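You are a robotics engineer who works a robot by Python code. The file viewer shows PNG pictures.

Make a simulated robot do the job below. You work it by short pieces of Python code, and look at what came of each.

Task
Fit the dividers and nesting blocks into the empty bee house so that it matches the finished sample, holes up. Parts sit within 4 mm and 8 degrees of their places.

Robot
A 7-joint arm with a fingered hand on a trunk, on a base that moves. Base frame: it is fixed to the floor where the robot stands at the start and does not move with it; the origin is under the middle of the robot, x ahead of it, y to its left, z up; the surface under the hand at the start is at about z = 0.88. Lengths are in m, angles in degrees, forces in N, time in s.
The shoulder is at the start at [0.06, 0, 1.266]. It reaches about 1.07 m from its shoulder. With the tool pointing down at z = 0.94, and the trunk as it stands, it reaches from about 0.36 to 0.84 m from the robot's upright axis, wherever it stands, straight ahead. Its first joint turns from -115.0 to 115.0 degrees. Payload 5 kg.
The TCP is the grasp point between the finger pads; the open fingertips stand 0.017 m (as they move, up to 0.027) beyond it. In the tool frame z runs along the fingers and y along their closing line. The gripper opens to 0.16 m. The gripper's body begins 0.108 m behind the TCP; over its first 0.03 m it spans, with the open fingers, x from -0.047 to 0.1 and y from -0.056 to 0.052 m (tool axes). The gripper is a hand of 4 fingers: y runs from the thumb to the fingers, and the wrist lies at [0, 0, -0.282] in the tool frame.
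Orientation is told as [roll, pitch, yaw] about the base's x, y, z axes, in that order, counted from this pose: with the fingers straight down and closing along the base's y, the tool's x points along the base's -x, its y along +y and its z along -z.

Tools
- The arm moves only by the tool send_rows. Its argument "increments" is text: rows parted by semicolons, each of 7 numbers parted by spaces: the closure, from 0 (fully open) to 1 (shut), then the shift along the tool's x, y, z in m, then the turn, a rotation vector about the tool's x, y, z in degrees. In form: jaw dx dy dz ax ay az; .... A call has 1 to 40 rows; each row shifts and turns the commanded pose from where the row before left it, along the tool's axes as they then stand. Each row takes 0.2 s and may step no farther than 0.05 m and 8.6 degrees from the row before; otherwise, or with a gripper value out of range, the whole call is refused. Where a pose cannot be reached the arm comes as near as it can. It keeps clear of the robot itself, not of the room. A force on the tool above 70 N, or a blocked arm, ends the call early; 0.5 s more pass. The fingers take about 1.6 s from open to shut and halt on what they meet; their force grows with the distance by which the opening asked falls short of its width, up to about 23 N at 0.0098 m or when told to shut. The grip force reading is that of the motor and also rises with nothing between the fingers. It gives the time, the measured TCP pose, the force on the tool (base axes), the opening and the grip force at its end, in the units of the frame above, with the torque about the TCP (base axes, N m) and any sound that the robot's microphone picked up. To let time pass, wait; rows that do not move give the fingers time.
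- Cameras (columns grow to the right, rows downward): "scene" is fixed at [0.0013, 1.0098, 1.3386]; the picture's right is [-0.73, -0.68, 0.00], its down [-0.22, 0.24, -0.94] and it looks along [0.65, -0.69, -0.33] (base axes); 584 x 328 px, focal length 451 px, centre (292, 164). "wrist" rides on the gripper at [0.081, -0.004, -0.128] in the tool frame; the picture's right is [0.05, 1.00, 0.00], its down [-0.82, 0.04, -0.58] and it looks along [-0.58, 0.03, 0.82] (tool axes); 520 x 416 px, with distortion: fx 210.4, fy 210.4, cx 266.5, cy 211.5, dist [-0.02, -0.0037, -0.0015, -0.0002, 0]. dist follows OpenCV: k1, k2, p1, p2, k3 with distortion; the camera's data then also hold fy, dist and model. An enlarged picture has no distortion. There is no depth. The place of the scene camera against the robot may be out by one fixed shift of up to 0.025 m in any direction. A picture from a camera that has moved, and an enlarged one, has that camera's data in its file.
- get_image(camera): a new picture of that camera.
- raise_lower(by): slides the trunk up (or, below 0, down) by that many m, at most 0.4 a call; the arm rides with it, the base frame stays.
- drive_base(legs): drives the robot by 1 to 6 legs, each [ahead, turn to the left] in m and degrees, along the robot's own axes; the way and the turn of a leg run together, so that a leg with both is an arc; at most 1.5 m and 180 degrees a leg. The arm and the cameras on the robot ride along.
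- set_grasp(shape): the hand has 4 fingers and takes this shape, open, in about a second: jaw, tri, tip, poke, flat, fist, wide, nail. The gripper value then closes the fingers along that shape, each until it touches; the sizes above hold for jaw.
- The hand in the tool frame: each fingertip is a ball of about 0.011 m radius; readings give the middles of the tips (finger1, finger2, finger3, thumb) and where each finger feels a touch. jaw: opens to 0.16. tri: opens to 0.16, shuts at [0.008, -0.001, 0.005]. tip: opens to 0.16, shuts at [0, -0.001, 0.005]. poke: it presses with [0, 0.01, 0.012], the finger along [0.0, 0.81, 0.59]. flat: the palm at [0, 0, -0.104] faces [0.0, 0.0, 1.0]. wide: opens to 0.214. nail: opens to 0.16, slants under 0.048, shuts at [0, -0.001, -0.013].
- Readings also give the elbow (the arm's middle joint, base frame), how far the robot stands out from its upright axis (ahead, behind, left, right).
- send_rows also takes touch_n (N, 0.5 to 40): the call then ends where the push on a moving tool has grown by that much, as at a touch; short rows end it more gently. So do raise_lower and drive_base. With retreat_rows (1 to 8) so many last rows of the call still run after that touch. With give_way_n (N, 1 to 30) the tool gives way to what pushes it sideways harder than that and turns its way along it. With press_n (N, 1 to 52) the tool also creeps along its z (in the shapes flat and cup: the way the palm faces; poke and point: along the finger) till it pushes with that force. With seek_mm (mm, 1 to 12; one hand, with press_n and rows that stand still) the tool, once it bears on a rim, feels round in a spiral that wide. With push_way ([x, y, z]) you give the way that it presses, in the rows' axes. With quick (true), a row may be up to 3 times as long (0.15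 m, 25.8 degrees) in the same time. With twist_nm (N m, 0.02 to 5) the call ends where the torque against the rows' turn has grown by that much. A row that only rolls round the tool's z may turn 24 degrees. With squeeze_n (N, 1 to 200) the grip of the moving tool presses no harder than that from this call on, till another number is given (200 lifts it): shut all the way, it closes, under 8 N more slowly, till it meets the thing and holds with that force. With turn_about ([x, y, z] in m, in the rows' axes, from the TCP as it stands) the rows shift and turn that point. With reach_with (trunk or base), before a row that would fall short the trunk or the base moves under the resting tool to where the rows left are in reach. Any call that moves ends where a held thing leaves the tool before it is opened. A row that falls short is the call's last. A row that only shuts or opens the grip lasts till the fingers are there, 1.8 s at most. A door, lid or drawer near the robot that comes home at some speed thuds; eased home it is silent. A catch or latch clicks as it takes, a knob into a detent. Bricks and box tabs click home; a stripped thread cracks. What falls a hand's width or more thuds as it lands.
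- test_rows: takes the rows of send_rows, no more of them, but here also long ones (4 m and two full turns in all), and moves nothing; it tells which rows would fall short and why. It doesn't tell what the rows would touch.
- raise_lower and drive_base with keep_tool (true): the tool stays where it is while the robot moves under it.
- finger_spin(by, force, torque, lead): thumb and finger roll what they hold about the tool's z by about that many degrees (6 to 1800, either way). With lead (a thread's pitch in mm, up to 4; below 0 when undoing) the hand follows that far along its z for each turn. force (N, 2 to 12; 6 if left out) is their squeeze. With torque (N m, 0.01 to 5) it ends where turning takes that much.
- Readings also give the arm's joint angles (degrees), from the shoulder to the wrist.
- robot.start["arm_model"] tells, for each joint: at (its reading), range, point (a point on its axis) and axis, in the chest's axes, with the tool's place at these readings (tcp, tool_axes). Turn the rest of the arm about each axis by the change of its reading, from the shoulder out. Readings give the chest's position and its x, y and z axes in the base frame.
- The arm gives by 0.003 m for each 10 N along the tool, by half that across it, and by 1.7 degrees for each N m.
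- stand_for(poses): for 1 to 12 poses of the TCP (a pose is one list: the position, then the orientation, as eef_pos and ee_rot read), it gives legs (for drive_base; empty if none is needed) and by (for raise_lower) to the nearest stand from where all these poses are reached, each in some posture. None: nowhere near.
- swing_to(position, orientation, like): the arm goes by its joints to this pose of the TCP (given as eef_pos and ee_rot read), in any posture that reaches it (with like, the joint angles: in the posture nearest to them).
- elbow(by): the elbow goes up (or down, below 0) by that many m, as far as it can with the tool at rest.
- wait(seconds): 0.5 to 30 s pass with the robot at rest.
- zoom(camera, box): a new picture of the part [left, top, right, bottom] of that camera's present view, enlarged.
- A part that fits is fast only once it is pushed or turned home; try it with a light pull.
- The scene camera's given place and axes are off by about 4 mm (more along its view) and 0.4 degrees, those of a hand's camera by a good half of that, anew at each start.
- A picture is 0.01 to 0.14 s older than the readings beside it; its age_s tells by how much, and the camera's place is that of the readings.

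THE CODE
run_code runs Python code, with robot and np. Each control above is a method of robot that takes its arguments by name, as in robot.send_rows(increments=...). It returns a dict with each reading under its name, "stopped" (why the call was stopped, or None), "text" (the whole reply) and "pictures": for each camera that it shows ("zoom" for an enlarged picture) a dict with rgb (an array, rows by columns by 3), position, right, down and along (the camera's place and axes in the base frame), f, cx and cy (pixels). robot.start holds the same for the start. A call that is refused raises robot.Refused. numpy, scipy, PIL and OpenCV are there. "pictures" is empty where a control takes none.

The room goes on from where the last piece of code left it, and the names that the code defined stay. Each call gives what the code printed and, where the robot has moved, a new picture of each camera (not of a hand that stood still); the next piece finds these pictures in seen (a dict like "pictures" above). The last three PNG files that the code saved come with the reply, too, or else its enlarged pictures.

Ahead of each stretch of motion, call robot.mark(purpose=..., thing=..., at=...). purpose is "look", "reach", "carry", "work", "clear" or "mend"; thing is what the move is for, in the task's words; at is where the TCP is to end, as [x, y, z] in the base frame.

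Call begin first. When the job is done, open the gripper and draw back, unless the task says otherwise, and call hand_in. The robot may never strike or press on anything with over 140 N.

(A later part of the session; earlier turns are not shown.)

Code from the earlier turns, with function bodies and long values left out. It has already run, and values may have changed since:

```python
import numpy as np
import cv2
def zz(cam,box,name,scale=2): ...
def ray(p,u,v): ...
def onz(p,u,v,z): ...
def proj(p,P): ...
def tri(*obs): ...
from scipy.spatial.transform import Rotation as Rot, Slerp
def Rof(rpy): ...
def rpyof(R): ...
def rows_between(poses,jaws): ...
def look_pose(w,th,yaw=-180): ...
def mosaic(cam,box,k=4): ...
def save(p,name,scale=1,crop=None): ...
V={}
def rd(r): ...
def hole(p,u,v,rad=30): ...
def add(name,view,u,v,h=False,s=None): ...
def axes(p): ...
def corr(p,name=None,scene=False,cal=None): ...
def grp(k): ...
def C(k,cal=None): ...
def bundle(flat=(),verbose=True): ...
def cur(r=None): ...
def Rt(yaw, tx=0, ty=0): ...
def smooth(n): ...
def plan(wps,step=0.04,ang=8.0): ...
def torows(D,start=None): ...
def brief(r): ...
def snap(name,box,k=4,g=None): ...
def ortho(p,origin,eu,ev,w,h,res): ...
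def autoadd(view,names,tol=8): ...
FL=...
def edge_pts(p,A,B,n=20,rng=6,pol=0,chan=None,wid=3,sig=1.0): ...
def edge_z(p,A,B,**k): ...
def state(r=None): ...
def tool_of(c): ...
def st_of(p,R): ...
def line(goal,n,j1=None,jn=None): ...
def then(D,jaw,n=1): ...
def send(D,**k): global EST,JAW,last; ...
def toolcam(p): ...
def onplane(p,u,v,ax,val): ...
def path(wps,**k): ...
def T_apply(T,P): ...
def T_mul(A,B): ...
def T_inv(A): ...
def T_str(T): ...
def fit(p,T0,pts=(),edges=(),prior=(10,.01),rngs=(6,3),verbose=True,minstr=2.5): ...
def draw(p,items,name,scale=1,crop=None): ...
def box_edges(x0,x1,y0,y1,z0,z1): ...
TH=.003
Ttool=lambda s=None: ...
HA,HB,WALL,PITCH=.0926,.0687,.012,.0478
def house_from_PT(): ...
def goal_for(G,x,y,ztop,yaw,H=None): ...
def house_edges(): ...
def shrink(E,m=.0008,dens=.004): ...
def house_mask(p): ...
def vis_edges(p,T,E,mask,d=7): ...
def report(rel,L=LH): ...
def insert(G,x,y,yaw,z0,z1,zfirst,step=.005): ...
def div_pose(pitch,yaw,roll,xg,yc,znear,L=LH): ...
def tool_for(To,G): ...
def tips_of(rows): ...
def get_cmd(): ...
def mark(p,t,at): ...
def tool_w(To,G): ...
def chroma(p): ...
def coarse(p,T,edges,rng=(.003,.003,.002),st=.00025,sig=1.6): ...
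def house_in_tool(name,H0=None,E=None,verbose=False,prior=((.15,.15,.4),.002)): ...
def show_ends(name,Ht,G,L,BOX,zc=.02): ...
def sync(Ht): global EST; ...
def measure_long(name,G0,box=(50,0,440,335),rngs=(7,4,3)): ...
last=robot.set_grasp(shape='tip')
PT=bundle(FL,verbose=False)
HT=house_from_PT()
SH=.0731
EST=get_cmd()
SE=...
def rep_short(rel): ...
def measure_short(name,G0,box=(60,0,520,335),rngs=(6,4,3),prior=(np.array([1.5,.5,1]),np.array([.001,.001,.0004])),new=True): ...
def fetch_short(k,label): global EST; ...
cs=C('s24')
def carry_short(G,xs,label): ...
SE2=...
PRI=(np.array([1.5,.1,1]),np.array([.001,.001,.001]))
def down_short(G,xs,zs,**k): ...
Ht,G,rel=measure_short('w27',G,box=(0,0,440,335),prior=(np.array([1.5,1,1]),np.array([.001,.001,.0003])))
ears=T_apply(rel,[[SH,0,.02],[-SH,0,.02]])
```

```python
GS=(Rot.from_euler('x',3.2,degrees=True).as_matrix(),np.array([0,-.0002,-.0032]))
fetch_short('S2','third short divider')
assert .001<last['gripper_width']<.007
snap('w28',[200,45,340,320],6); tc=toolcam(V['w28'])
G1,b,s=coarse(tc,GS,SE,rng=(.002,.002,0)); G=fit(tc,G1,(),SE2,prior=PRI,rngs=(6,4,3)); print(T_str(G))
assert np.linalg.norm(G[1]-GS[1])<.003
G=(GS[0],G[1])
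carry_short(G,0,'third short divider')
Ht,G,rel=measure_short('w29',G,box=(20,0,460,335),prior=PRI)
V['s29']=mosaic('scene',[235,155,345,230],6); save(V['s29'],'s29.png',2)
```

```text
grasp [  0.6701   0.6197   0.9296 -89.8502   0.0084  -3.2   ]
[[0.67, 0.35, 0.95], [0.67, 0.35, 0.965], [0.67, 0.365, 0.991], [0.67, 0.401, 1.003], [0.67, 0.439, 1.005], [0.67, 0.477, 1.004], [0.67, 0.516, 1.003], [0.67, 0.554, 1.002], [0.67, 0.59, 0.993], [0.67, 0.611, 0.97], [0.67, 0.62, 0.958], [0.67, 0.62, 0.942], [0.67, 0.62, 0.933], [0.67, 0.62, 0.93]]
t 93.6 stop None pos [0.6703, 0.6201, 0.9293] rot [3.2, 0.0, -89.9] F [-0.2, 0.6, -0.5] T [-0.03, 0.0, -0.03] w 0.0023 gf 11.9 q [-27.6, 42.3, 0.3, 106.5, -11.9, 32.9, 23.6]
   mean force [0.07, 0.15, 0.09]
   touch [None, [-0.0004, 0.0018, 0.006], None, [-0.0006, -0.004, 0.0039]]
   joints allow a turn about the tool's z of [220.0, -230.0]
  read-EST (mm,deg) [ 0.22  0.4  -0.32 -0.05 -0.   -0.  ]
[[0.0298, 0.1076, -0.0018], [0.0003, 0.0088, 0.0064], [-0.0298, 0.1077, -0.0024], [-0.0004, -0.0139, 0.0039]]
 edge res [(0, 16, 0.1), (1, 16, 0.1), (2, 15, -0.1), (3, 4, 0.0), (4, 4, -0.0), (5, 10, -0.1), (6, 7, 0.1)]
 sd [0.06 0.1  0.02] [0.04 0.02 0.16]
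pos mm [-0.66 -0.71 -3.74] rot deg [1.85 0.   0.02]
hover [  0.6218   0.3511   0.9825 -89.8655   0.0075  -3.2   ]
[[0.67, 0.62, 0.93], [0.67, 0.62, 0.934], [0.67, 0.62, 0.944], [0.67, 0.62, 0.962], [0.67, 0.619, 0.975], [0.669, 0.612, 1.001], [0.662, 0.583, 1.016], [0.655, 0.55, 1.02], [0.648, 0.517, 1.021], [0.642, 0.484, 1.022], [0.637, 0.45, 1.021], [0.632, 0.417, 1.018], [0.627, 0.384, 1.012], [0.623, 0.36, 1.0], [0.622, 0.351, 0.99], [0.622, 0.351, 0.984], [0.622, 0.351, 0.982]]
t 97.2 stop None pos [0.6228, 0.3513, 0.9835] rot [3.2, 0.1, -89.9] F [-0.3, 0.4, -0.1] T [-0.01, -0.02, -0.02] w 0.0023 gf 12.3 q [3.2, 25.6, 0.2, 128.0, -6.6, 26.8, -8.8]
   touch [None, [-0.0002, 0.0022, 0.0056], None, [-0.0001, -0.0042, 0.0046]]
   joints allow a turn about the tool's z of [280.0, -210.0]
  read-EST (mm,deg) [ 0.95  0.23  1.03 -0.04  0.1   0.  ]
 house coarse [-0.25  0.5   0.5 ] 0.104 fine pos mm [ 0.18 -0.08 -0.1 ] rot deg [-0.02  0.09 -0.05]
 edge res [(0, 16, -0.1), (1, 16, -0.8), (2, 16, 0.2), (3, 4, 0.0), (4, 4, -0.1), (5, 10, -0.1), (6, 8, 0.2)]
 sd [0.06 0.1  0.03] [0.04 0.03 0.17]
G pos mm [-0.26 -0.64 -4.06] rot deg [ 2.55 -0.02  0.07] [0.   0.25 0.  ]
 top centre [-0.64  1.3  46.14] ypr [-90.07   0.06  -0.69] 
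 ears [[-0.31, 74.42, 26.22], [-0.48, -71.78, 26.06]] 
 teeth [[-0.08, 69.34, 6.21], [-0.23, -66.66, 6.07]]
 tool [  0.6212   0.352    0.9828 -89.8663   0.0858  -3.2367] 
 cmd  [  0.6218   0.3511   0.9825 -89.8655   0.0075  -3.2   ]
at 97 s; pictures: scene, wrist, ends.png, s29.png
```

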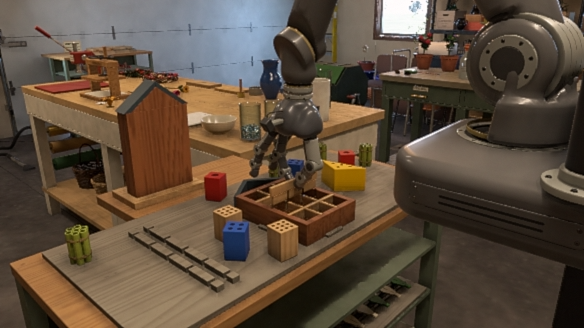

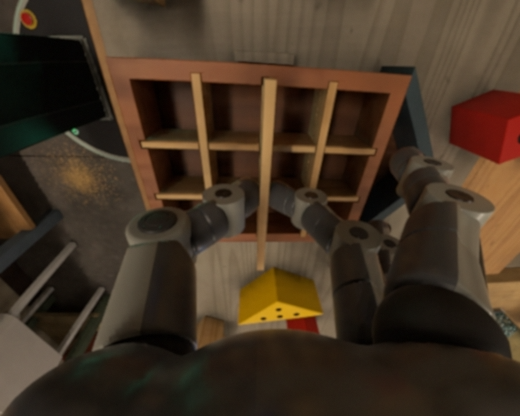

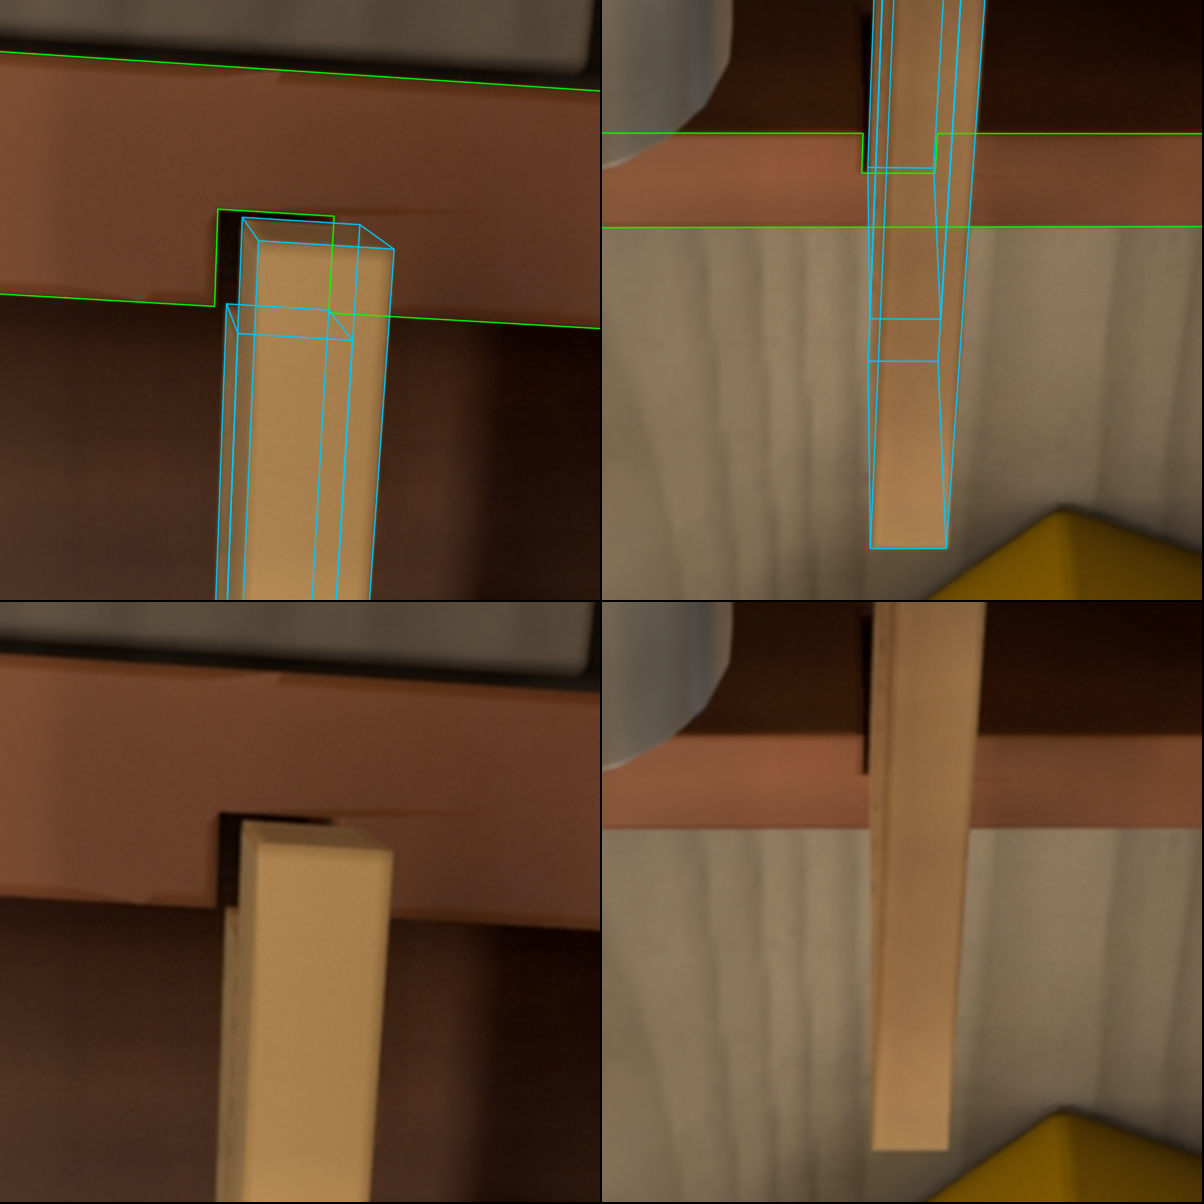

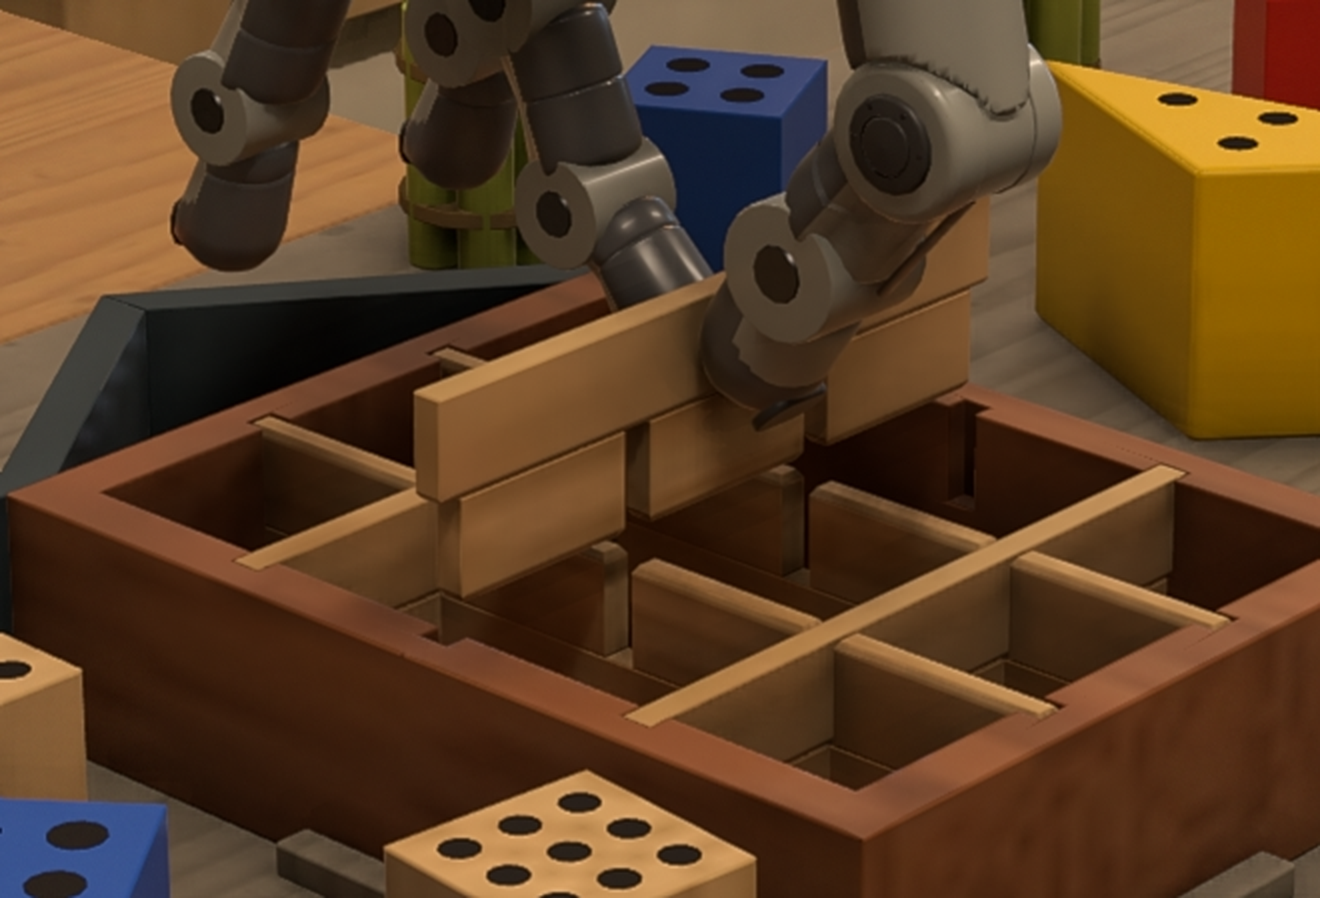

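```python
sync(Ht); down_short(G,0,[.044,.042,.037,.032,.027,.0225])
Ht,G,rel=measure_short('w30',G,box=(20,0,460,335),prior=PRI)
ears=T_apply(rel,[[SH,0,.02],[-SH,0,.02]])
assert not last['stopped'] and np.abs(ears[:,0]).max()<.0012 and abs(ears[:,1].mean())<.001
sync(Ht); down_short(G,0,[.022,.020,.0175,.0145])
Ht,G,rel=measure_short('w31',G,box=(20,0,460,335),prior=(np.array([1.5,1,1]),np.array([.001,.001,.0003])))
ears=T_apply(rel,[[SH,0,.02],[-SH,0,.02]])
if ears[:,2].max()<-.0035 and not last['stopped']:
    mark('clear','third short divider',EST+[0,0,.04,0,0,0])
    send(then(np.array([np.r_[EST,1]]),.84,1))
V['s31']=mosaic('scene',[225,150,360,235],6); save(V['s31'],'s31.png',1.6)
```

```text
t 98.8 stop None pos [0.622, 0.3509, 0.9587] rot [2.3, 0.1, -89.9] F [0.1, -0.2, 0.4] T [-0.02, -0.02, -0.01] w 0.0023 gf 12.4 q [3.3, 29.3, 0.2, 127.1, -6.0, 24.5, -8.4]
   touch [None, [-0.0003, 0.0018, 0.0065], None, [0.0007, -0.0037, 0.0038]]
   joints allow a turn about the tool's z of [260.0, -210.0]
  read-EST (mm,deg) [ 0.25  0.23 -0.44 -0.11  0.08  0.25]
 house coarse [0.25 1.25 0.  ] 0.097 fine pos mm [0.16 0.05 0.03] rot deg [ 0.01  0.02 -0.02]
 edge res [(0, 16, 0.0), (1, 16, 0.1), (2, 16, -0.0), (3, 4, -0.0), (4, 4, 0.0), (5, 10, 0.0), (6, 8, 0.1)]
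 sd [0.06 0.1  0.03] [0.04 0.03 0.17]
G pos mm [-0.26 -0.6  -4.06] rot deg [ 2.59 -0.01  0.04] [0. 0. 0.]
 top centre [ 0.5   0.17 22.5 ] ypr [-90.04   0.05   0.08] 
 ears [[0.52, 73.29, 2.56], [0.43, -72.91, 2.43]] 
 teeth [[0.49, 68.21, -17.44], [0.4, -67.79, -17.56]]
 tool [  0.6222   0.3508   0.9591 -89.8676   0.0637  -2.5051] 
 cmd  [  0.6217   0.3507   0.9591 -89.7975   0.0266  -2.5482]
t 100.0 stop None pos [0.6217, 0.3503, 0.9513] rot [2.6, 0.0, -90.0] F [0.1, 0.2, 0.2] T [0.02, -0.06, 0.0] w 0.0028 gf 12.2 q [3.4, 30.5, 0.2, 127.1, -5.7, 23.1, -8.0]
   touch [None, [-0.0007, 0.0016, 0.005], None, [-0.0003, -0.0034, 0.004]]
   joints allow a turn about the tool's z of [260.0, -210.0]
  read-EST (mm,deg) [-0.   -0.36  0.16 -0.17 -0.02 -0.01]
 house coarse [ 1.   -0.25 -1.5 ] 0.087 fine pos mm [-0.04 -0.03  0.09] rot deg [ 0.01 -0.17  0.12]
 edge res [(0, 16, -0.0), (1, 16, 0.2), (2, 16, -0.0), (3, 4, 0.0), (4, 4, 0.0), (5, 10, 0.0), (6, 5, -0.0)]
 sd [0.08 0.2  0.03] [0.04 0.03 0.25]
G pos mm [-0.27  0.13 -4.04] rot deg [ 2.58 -0.07  0.03] [0.   0.75 0.  ]
 top centre [ 0.68  0.29 14.34] ypr [-90.01   0.     0.21] 
 ears [[0.62, 73.39, -5.66], [0.6, -72.81, -5.67]] 
 teeth [[0.55, 68.29, -25.66], [0.53, -67.71, -25.67]]
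 tool [  0.6216   0.351    0.951  -89.8462   0.0748  -2.3662] 
 cmd  [  0.6217   0.3507   0.9511 -89.8295   0.0155  -2.5876]
t 101.5 stop None pos [0.6218, 0.3501, 0.9516] rot [2.6, 0.1, -90.0] F [0.4, 0.4, -0.1] T [0.0, 0.0, 0.02] w 0.0267 gf 0.0 q [3.4, 30.4, 0.2, 127.1, -5.7, 23.1, -8.0]
   mean force [0.22, -0.14, -0.01]
   joints allow a turn about the tool's z of [260.0, -210.0]
  read-EST (mm,deg) [ 0.1  -0.56  0.46 -0.18  0.08 -0.01]
at 101 s; pictures: scene, wrist, ends.png, s31.png
```

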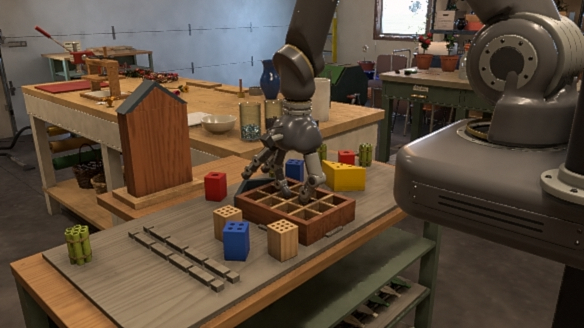

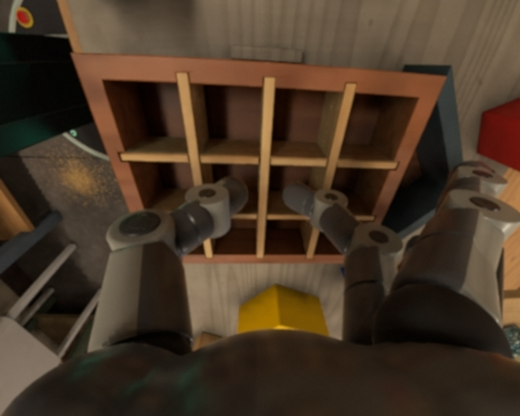

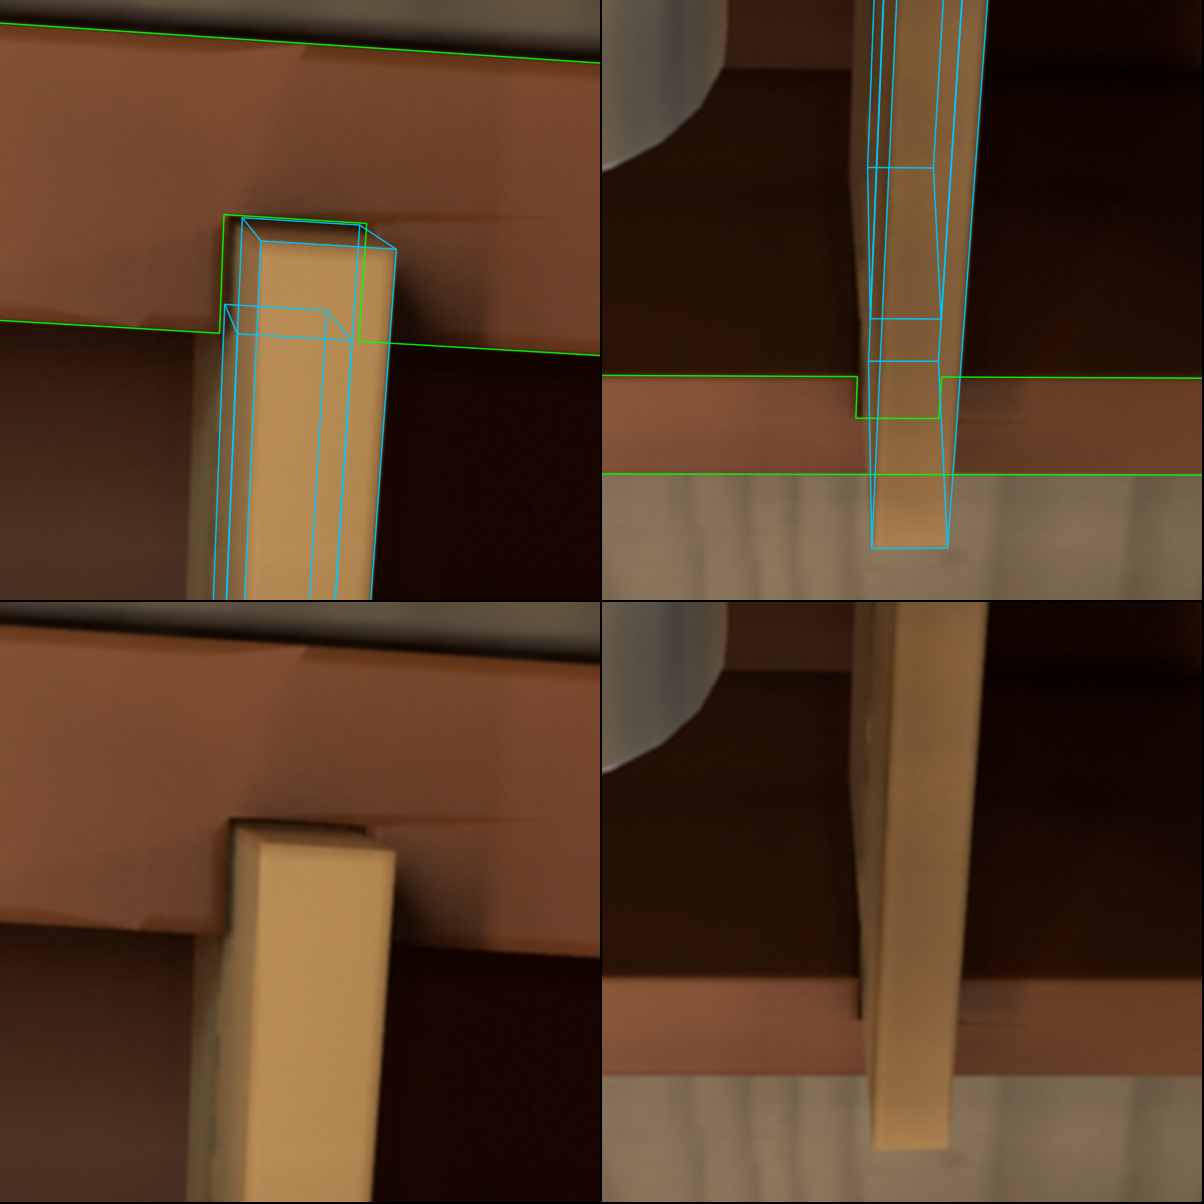

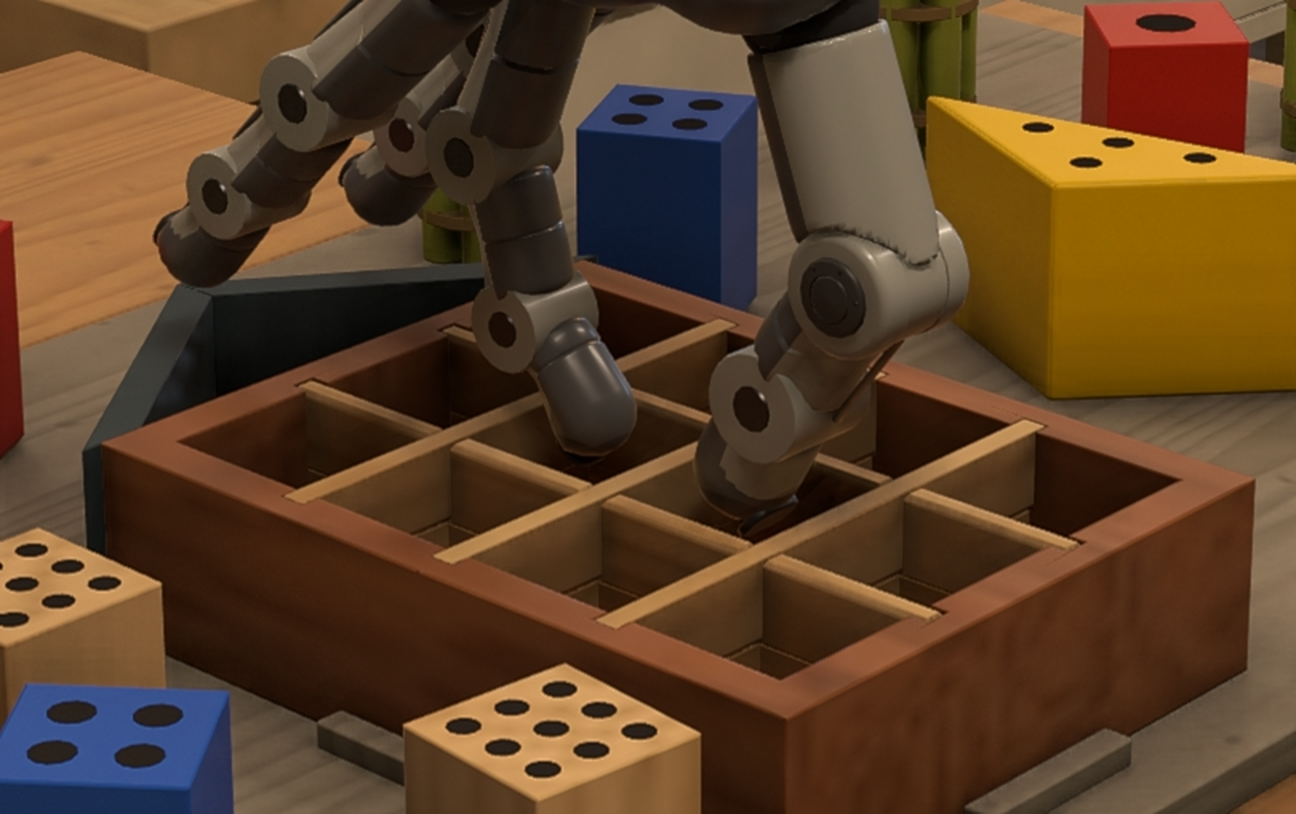

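```python
ZB=float(np.mean([PT[n][2] for n in FL[0] if n in PT])); print(ZB, PT['board_nr'],PT['board_fr'])
def top(view,x0,x1,y0,y1,z,res):  # picture: up=+x, left=+y
    return ortho(C(view),[x1,y1,z],[0,-1,0],[-1,0,0],y1-y0,x1-x0,res)
def grid(im,x0,x1,y0,y1,res,st=.05):
    im=im.copy()
    for x in np.arange(np.ceil(x0/st)*st,x1,st):
        v=int((x1-x)/res); cv2.line(im,(0,v),(12,v),(255,255,255)); cv2.putText(im,'%.2f'%x,(14,v+4),0,.4,(255,255,255))
    for y in np.arange(np.ceil(y0/st)*st,y1,st):
        u=int((y1-y)/res); cv2.line(im,(u,0),(u,12),(255,255,255)); cv2.putText(im,'%.2f'%y,(u-14,24),0,.4,(255,255,255))
    return im
b1=(.48,.88,-.11,.27)
save(grid(top('w0',*b1,ZB,.0003),*b1,.0003),'o1.png')
b2=(.70,.80,.25,.45)
save(grid(top('w1h',*b2,HT[1][2],.00015),*b2,.00015,.02),'o2.png')
for n in PT:
    if n[:3] in('woo','red','blu','gre','Y0','Y1','Y2','Y3'): print(n,PT[n])
```

```text
0.9548783099335021 [ 0.4924 -0.0878  0.8924] [ 0.8789 -0.0878  0.8943]
woodB [0.5353 0.0084 0.9549]
redA [0.7091 0.042  0.9549]
redB [0.8365 0.4003 0.9549]
Y0 [0.6318 0.1321 0.9549]
Y1 [0.6554 0.1365 0.9549]
Y2 [0.679  0.1409 0.9549]
Y3 [0.6519 0.1551 0.9549]
blueA0 [0.7583 0.1865 0.9549]
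blueA1 [0.7506 0.2016 0.9549]
blueA2 [0.7657 0.2093 0.9549]
blueA3 [0.7734 0.1942 0.9549]
woodC [0.5284 0.4859 0.9548]
woodD [0.6548 0.5122 0.9549]
blueB0 [0.581  0.4853 0.9548]
blueB1 [0.5912 0.4717 0.9548]
blueB2 [0.6048 0.4819 0.9548]
blueB3 [0.5946 0.4954 0.9548]
greenA [ 0.7098 -0.0545  0.9549]
greenB [0.8093 0.0348 0.955 ]
greenC [0.8427 0.1891 0.955 ]
greenD [0.7941 0.7496 0.955 ]
woodC1 [0.5177 0.4992 0.9551]
woodC2 [0.5389 0.4727 0.9548]
woodD1 [0.667  0.524  0.9549]
woodD2 [0.6426 0.5005 0.9549]
at 101 s; pictures: o1.png, o2.png
```

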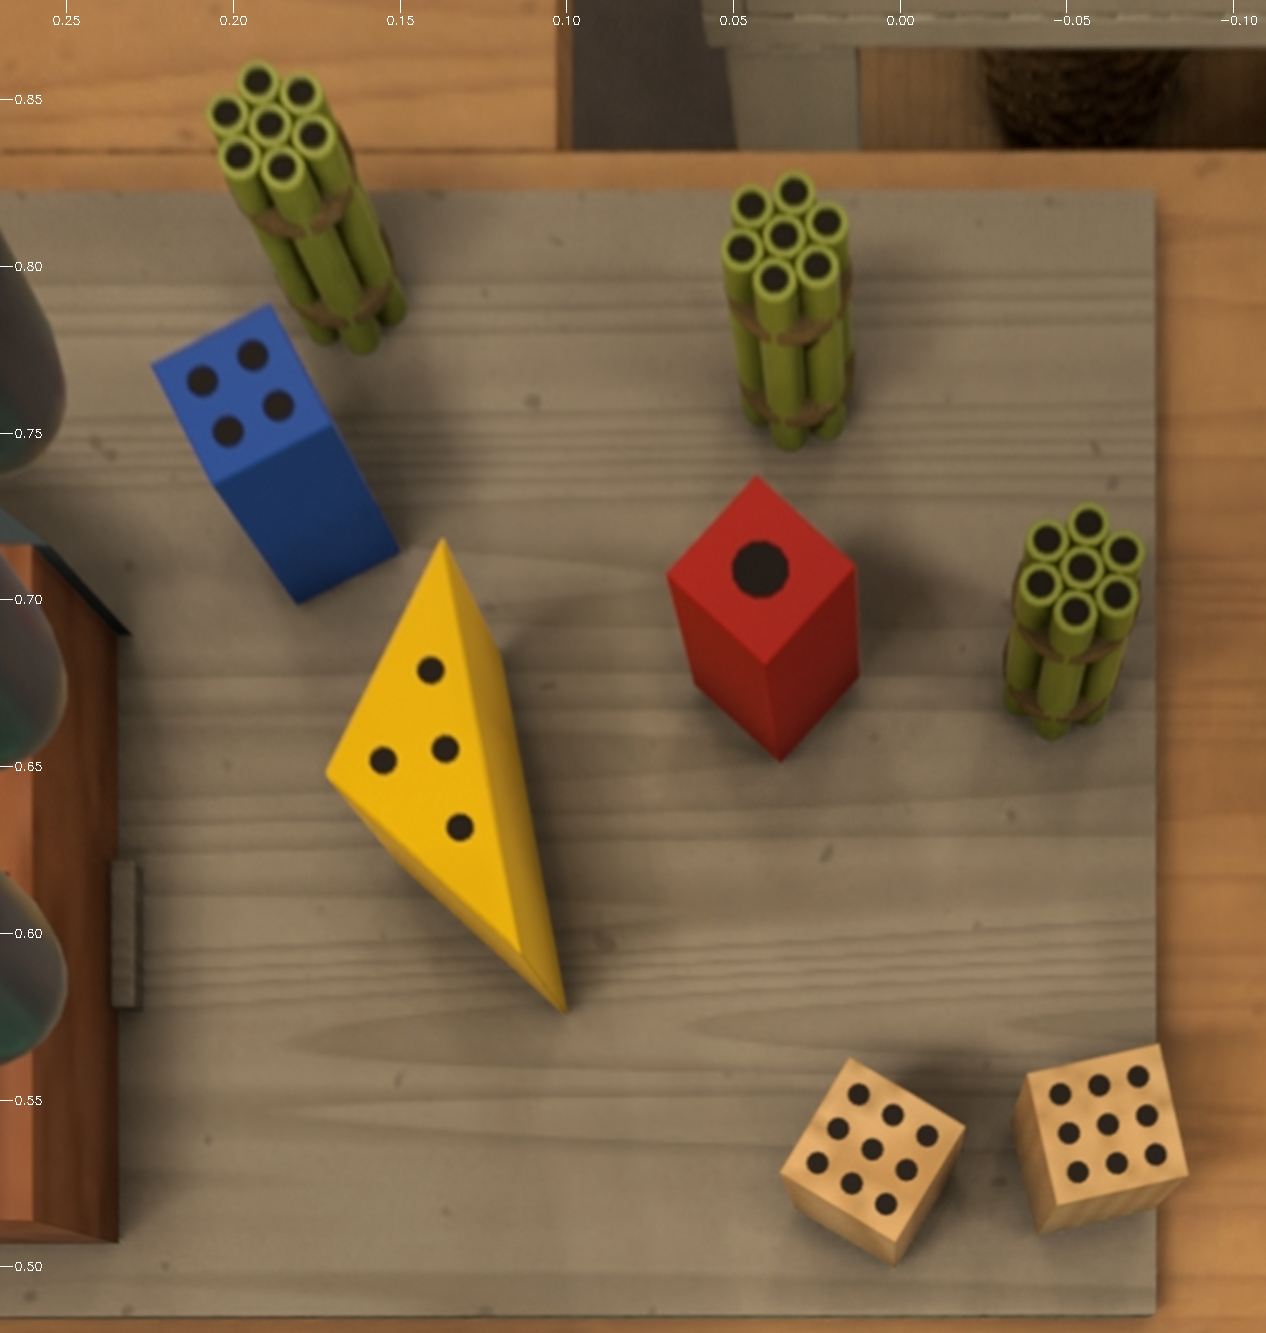

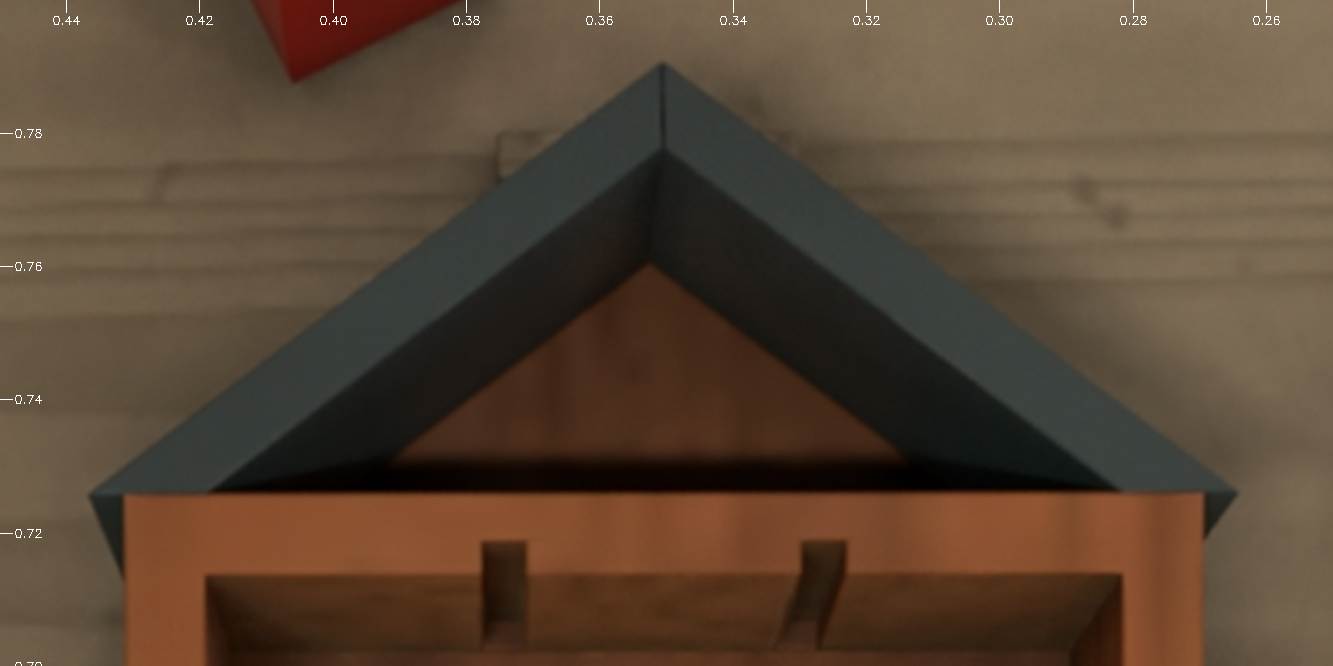

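```python
BH=.0199; BZ=.062
HOLES={'wood':np.array([[i*.01195,j*.01195,0] for i in(-1,0,1) for j in(-1,0,1)]),
 'blue':np.array([[i*.0085,j*.0085,0] for i in(-1,1) for j in(-1,1)]),'red':np.zeros((1,3)),
 'gree':np.array([[0,0,0]]+[[.0133*np.cos(a),.0133*np.sin(a),0] for a in np.radians(np.arange(0,360,60))])}
HOLES['yell']=np.array([[-.024,0,0],[0,0,0],[.024,0,0],[0,.019,0]])
kind=lambda n:'red' if n[:3]=='red' else n[:4]
def yaw_of(pxs,box,res,sym):
    (u0,v0),(u1,v1)=pxs; return np.degrees(np.arctan2(-(u1-u0),-(v1-v0)))%sym
def o1(u,v): return np.array([.88-v*.0003,.27-u*.0003])
BL={}
BL['woodA']=(*o1(1108,1124),yaw_of([(1060,1094),(1138,1076)],0,0,90))
BL['woodB']=(*PT['woodB'][:2],yaw_of([(858,1094),(927,1136)],0,0,90))
BL['redA']=(*PT['redA'][:2],(yaw_of([(764,662),(756,476)],0,0,360)-45)%90)
BL['blueA']=(*np.mean([PT['blueA%d'%i][:2] for i in range(4)],0),yaw_of([(228,431),(202,381)],0,0,90))
BL['greenA']=(*PT['greenA'][:2],yaw_of([(1075,611),(1088,523)],0,0,60))
BL['greenB']=(*PT['greenB'][:2],yaw_of([(774,279),(793,191)],0,0,60))
BL['greenC']=(*PT['greenC'][:2],yaw_of([(282,167),(257,80)],0,0,60))
def ang(a,b): return np.degrees(np.arctan2(b[1]-a[1],b[0]-a[0]))
BL['woodC']=(*PT['woodC'][:2],(ang(PT['woodC1'],PT['woodC2'])-45)%90)
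BL['woodD']=(*PT['woodD'][:2],(ang(PT['woodD1'],PT['woodD2'])-45)%90)
hb=[onz(cs,*hole(V['s24'],u,v),ZB) for u,v in[(911,471),(956,473),(901,492),(947,494)]]
BL['blueB']=(*np.mean(hb,0)[:2],ang(hb[0]+hb[2],hb[1]+hb[3])%90)
w=C('w1h'); BL['redB']=(*PT['redB'][:2],ang(onz(w,444,1285,ZB),onz(w,535,1254,ZB))%90)
w=C('w3'); BL['greenD']=(*PT['greenD'][:2],ang(onz(w,1986,142,ZB),PT['greenD'])%60)
BL['yellow']=(*PT['Y1'][:2],ang(PT['Y0'],PT['Y2']))
def Tblk(n,yaw=None):  # object frame like the tool's: z down, origin in the top face
    x,y,a=BL[n]; return (Rof([0,0,a if yaw is None else yaw]),np.array([x,y,ZB]))
for n,b in BL.items(): print(n,np.round(b,4))
YV=np.array([[-.0642,-.0112,0],[.0642,-.0112,0],[0,.037,0]])
print(T_apply(T_inv(Tblk('yellow')),[np.r_[o1(*q),ZB] for q in[(442,538),(521,955),(326,773)]]+[PT['Y3'],PT['Y0']]))
def outline(n):
    k=kind(n)
    if k=='yell': return [(YV[i],YV[(i+1)%3]) for i in range(3)]
    if k=='gree': return [(HOLES[k][1+i],HOLES[k][1+(i+1)%6]) for i in range(6)]
    return box_edges(-BH,BH,-BH,BH,0,BZ)
_=draw(C('s24'),[(Tblk(n),outline(n),(0,255,0)) for n in BL],'fit.png')
```

```text
woodA [ 0.5428 -0.0624 12.9946]
woodB [ 0.5353  0.0084 58.6713]
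redA [ 0.7091  0.042  47.4628]
blueA [ 0.762   0.1979 27.4744]
greenA [ 0.7098 -0.0545 51.5966]
greenB [ 0.8093  0.0348 47.8163]
greenC [ 0.8427  0.1891 16.0323]
woodC [ 0.5284  0.4859 83.6367]
woodD [ 0.6548  0.5122 88.8136]
blueB [ 0.5899  0.5452 37.3394]
redB [ 0.8365  0.4003 26.7603]
greenD [ 0.7941  0.7496 28.8425]
yellow [ 0.6554  0.1365 10.5376]
[[-0.0623 -0.0107  0.    ]
 [ 0.065  -0.0111  0.    ]
 [ 0.0007  0.0365  0.    ]
 [ 0.      0.019  -0.    ]
 [ 0.024  -0.     -0.    ]]
at 101 s; pictures: fit.png
```

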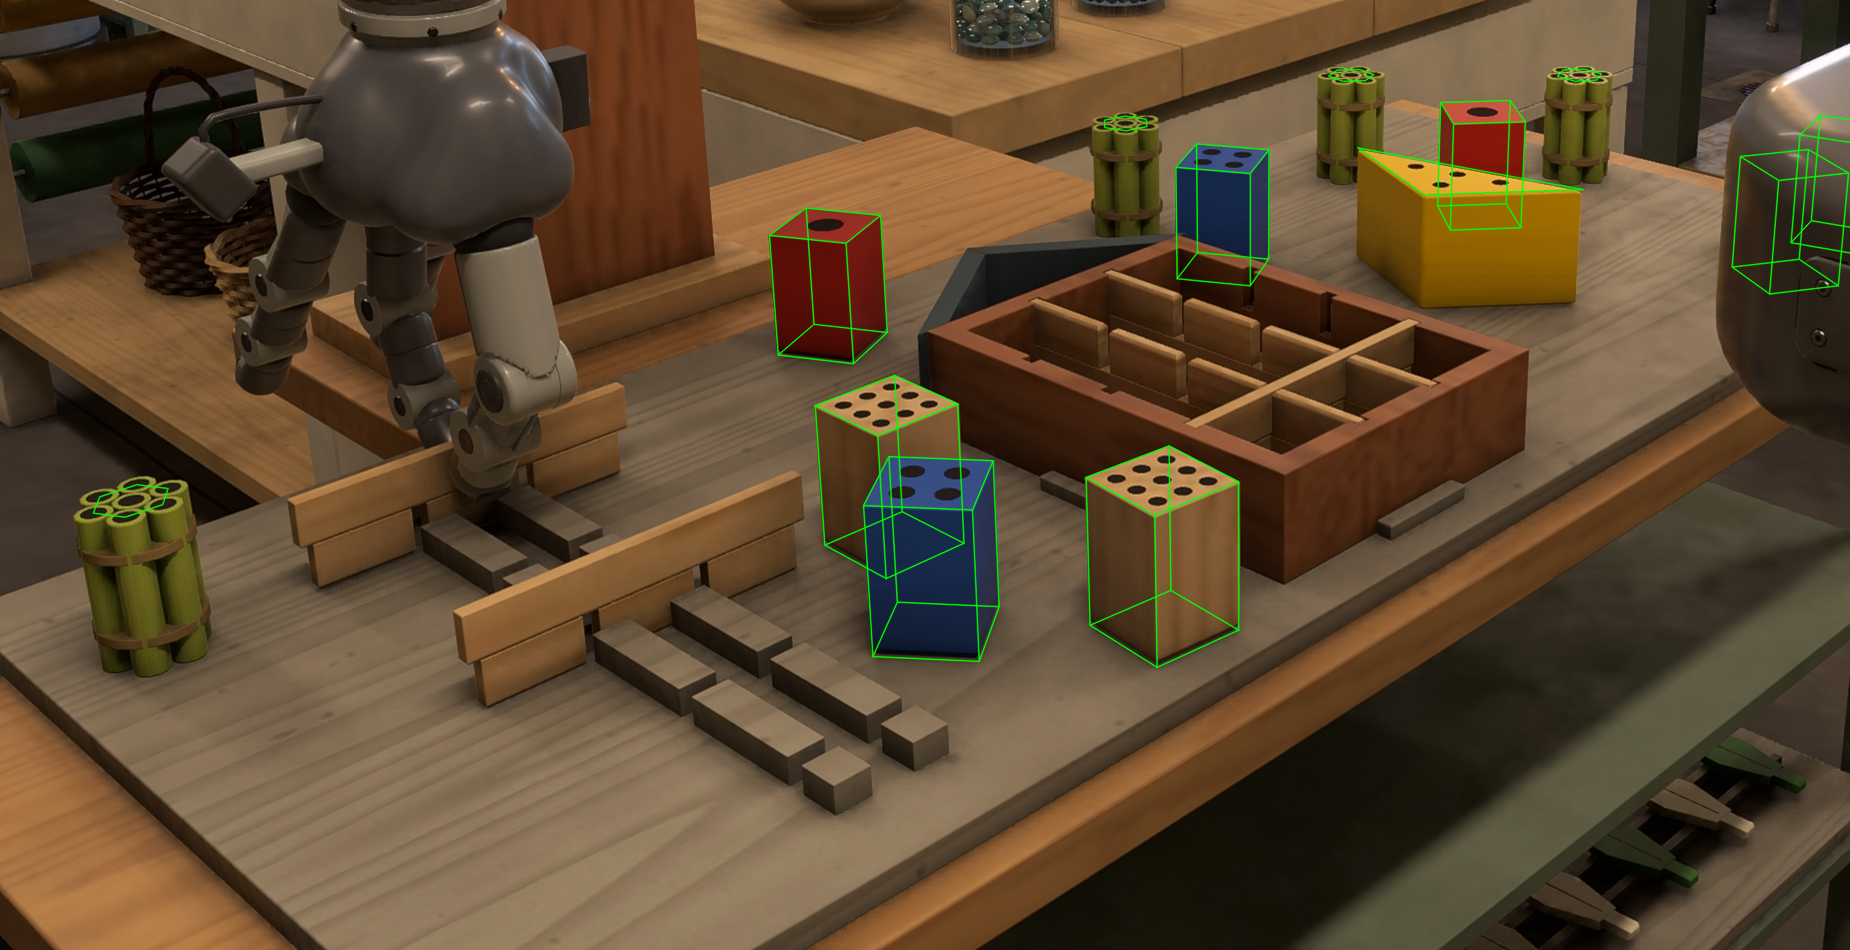

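```python
LAY={(0,0):'red',(0,1):'wood',(0,2):'gree',(1,0):'gree',(1,1):'wood',(1,2):'blue',(2,0):'blue',(2,1):'gree',(2,2):'wood',(3,0):'wood',(3,1):'red',(3,2):'gree'}
cellxy=lambda c:((c[0]-1.5)*PITCH,(c[1]-1)*PITCH)
SPH=np.array([[0,.042,.006,.0105],[0,.057,-.016,.012],[0,.068,-.042,.013],[0,-.044,.004,.0125],[0,-.052,-.02,.015],[0,-.065,-.05,.02],[0,.03,.006,.0105],[0,-.032,.004,.0125]]+
 [[s*.03,y,z,.0105] for s in(-1,1) for y,z in[(.124,-.014),(.115,-.007),(.105,0),(.094,.004),(.094,-.022),(.11,-.035)]]+[[.085,0,-.125,.025]])
def sdf_box(P,c,yaw,h):
    q=(P-c)@Rot.from_euler('z',yaw,degrees=True).as_matrix(); d=np.abs(q)-h
    return np.linalg.norm(np.maximum(d,0),axis=1)+np.minimum(d.max(1),0)
def sdf_tri(P,T):
    q=T_apply(T_inv(T),P); d2=np.stack([-(q[:,1]+.0112),(q[:,1]-.037)*.8+q[:,0]*.6,(q[:,1]-.037)*.8-q[:,0]*.6,np.abs(q[:,0])-.0642],1).max(1); dz=-q[:,2]
    return np.hypot(np.maximum(d2,0),np.maximum(dz,0))+np.minimum(np.maximum(d2,dz),0)
def hand_pts(p,yaw): return p+SPH[:,:3]@Rof([0,0,yaw]).T
def clear_to(P,n):
    if n=='yellow': return (sdf_tri(P,Tblk(n))-SPH[:,3]).min()
    x,y,a=BL[n]; h=.0199 if kind(n)!='gree' else .018
    return (sdf_box(P,np.array([x,y,ZB-.031]),a,np.array([h,h,.031]))-SPH[:,3]).min()
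cellw=lambda c,z=0:T_apply(HT,[*cellxy(c),z])[0]
def clear_cell(P,c): return (sdf_box(P,cellw(c,-.009),0,np.array([.02,.02,.031]))-SPH[:,3]).min()
def clear_static(P,house=True):
    v=[(sdf_box(P,np.array([1.0,.457,1.03]),0,np.array([.036,.087,.145]))-SPH[:,3]).min()]
    if house: v+=[(sdf_box(P,HT[1]+[0,0,-.024],0,np.array([.1046,.081,.024]))-SPH[:,3]).min(),(sdf_tri(P,T_mul(HT,(Rof([0,0,-90]),np.array([.128,0,0]))))-SPH[:,3]-.004).min()]
    return min(v)
def q7(p,yaw): return -yaw-99+np.degrees(np.arctan2(p[1]-.362,p[0]-.193))
names=[n for n in BL if n!='yellow']; cells=list(LAY)
def options(names):
    PICK={};PLACE={}
    for n in names:
        x,y,a=BL[n]; sym=60 if kind(n)=='gree' else 90; PICK[n]=[]
        for yaw in np.arange(a-6*60*2,120,sym):
            p=np.array([x,y,ZB-.002])
            if abs(q7(p,yaw))>140: continue
            P=hand_pts(p,yaw)
            if clear_static(P)<.006: continue
            PICK[n].append((yaw,{m for m in BL if m!=n and clear_to(P,m)<.006},{c for c in cells if clear_cell(P,c)<.006}))
    for c in cells:
        PLACE[c]=[]
        for yaw in([-90] if LAY[c]=='gree' else[0,-90,-180]):
            P=hand_pts(cellw(c,.020),yaw)
            PLACE[c].append((yaw,{m for m in BL if clear_to(P,m)<.003},{d for d in cells if d!=c and clear_cell(P,d)<.002}))
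    return PICK,PLACE
def search(names,filled,p0,yaw0,DROP=10,W=4000):
    PICK,PLACE=options(names); CW={c:cellw(c)[:2] for c in cells}; BP={n:np.array(BL[n][:2]) for n in BL}
    mv=lambda a,b,dy:max(np.hypot(*(a-b))/.04+2,abs(dy)/8)+.15*abs(dy)/8
    beam=[(0,frozenset(names),frozenset(filled),p0,yaw0,[])]
    for _ in range(len(names)):
        nx={}
        for cost,rem,fl,p,yw,seq in beam:
            for n in rem:
                for ya,bb,bc in PICK[n]:
                    if bb&(rem|{'yellow'}) or bc&fl: continue
                    c1=cost+mv(p,BP[n],ya-yw)
                    for c in cells:
                        if c in fl or LAY[c]!=kind(n): continue
                        for yb,pb,pc in PLACE[c]:
                            drop=bool(pc&fl or pb&((rem-{n})|{'yellow'}))
                            c2=c1+mv(BP[n],CW[c],yb-ya)+DROP*drop; key=(rem-{n},fl|{c},c,yb)
                            if key not in nx or nx[key][0]>c2: nx[key]=(c2,key[0],key[1],CW[c],yb,seq+[(n,round(float(ya),1),c,yb,drop)])
        def hcost(s): return s[0]+sum(2*(np.hypot(*(BP[n]-HT[1][:2]))/.04+2) for n in s[1])+DROP*sum(all(pc&s[2] for _,_,pc in PLACE[c]) for c in cells if c not in s[2])
        beam=sorted(nx.values(),key=hcost)[:W]
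    return beam[0]
for DROP in(3,10):
    best=search(names,[],EST[:2],-90,DROP,W=1500); print(DROP,best[0]); [print('  ',s) for s in best[5]]
```

```text
Traceback (most recent call last):
  File "code65", line 61, in <module>
    best=search(names,[],EST[:2],-90,DROP,W=1500); print(DROP,best[0]); [print('  ',s) for s in best[5]]
  File "code65", line 59, in search
    return beam[0]
           ~~~~^^^
IndexError: list index out of range
at 101 s; pictures: none, as the robot has not moved
```

```python
PICK,PLACE=options(names)
for n in PICK: print(n,[(round(y),sorted(b),sorted(c)) for y,b,c in PICK[n]])
for c in PLACE: print(c,[(y,sorted(b),sorted(d)) for y,b,d in PLACE[c]])
```

```text
woodA [(-257, [], []), (-167, ['woodB'], []), (-77, [], [])]
woodB [(-211, ['woodA'], []), (-121, [], []), (-31, [], [])]
redA [(-223, [], []), (-133, ['greenB'], []), (-43, [], [])]
blueA [(-243, ['yellow'], []), (-153, [], []), (-63, ['greenC'], [])]
greenA [(-248, [], []), (-188, [], []), (-128, [], []), (-68, ['greenB'], []), (-8, ['redA'], [])]
greenB [(-252, ['greenA', 'redA'], []), (-192, [], []), (-132, [], []), (-72, [], []), (-12, [], [])]
greenC [(-224, [], []), (-164, [], []), (-104, ['blueA'], []), (-44, [], []), (16, [], [])]
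woodC []
woodD [(-91, ['blueB'], []), (-1, [], [])]
blueB [(-143, ['woodD'], [(2, 2)]), (-53, ['woodC'], []), (37, ['woodD'], [])]
redB [(-153, [], []), (27, [], [])]
greenD [(-151, [], []), (-91, [], []), (-31, [], []), (29, [], [])]
(0, 0) [(0, [], [(0, 1), (0, 2), (1, 2)]), (-90, [], [(1, 0), (2, 0), (2, 1), (3, 1)]), (-180, [], [(0, 1)])]
(0, 1) [(0, ['woodC'], [(0, 0), (0, 2)]), (-90, [], [(1, 1), (2, 0), (2, 1), (2, 2), (3, 0), (3, 2)]), (-180, [], [(0, 0), (0, 2)])]
(0, 2) [(-90, [], [(1, 2), (2, 1), (2, 2), (3, 1)])]
(1, 0) [(-90, [], [(0, 0), (2, 0), (3, 0), (3, 1)])]
(1, 1) [(0, [], [(1, 0), (1, 2)]), (-90, [], [(0, 1), (2, 1), (3, 0), (3, 1), (3, 2)]), (-180, [], [(1, 0), (1, 2)])]
(1, 2) [(0, ['woodD'], [(1, 1)]), (-90, [], [(0, 2), (2, 2), (3, 1), (3, 2)]), (-180, [], [(0, 0), (1, 0), (1, 1), (2, 0)])]
(2, 0) [(0, [], [(1, 2), (2, 1), (2, 2), (3, 2)]), (-90, [], [(1, 0), (3, 0)]), (-180, [], [(2, 1)])]
(2, 1) [(-90, [], [(1, 1), (3, 1)])]
(2, 2) [(0, ['woodD'], [(2, 1)]), (-90, [], [(1, 2), (3, 2)]), (-180, [], [(1, 0), (2, 0), (2, 1), (3, 0)])]
(3, 0) [(0, [], [(2, 2), (3, 1), (3, 2)]), (-90, [], [(2, 0)]), (-180, ['blueA'], [(3, 1)])]
(3, 1) [(0, [], [(3, 0), (3, 2)]), (-90, [], [(2, 1)]), (-180, [], [(3, 0), (3, 2)])]
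(3, 2) [(-90, [], [(2, 2)])]
at 101 s; pictures: none, as the robot has not moved
```

```python
_cs=clear_static
print([ (yaw,_cs(hand_pts(np.array([*BL['woodC'][:2],ZB-.002]),yaw))) for yaw in(-96.4,-6.4,-186.4)])
clear_static=lambda P,house=True:_cs(P,house)+.002
for DROP in(3,12):
    best=search(names,[],EST[:2],-90,DROP,W=1500); print(DROP,best[0]); [print('  ',s) for s in best[5]]
```

```text
[(-96.4, np.float64(0.005933869674860188)), (-6.4, np.float64(0.001067988610204653)), (-186.4, np.float64(-0.0022863996280855486))]
3 235.74653487340598
   ('greenB', -72.2, (3, 2), -90, False)
   ('greenA', -68.4, (1, 0), -90, False)
   ('woodA', -77.0, (3, 0), -90, False)
   ('redA', -42.5, (0, 0), 0, False)
   ('woodB', -31.3, (0, 1), 0, True)
   ('woodD', -1.2, (2, 2), 0, False)
   ('blueB', 37.3, (1, 2), 0, False)
   ('greenD', -31.2, (0, 2), -90, True)
   ('woodC', -96.4, (1, 1), -90, True)
   ('blueA', -152.5, (2, 0), -180, False)
   ('redB', -153.2, (3, 1), -90, False)
   ('greenC', -104.0, (2, 1), -90, True)
12 256.2961263422675
   ('greenB', -72.2, (1, 0), -90, False)
   ('redA', -42.5, (0, 0), 0, False)
   ('woodB', -31.3, (0, 1), -90, False)
   ('blueA', -152.5, (2, 0), -180, False)
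   ('woodA', -167.0, (3, 0), -180, False)
   ('greenC', -164.0, (3, 2), -90, False)
   ('greenD', -91.2, (0, 2), -90, False)
   ('woodD', -1.2, (2, 2), 0, False)
   ('blueB', 37.3, (1, 2), 0, False)
   ('greenA', -68.4, (2, 1), -90, False)
   ('woodC', -96.4, (1, 1), -90, True)
   ('redB', -153.2, (3, 1), -180, True)
at 101 s; pictures: none, as the robot has not moved
```

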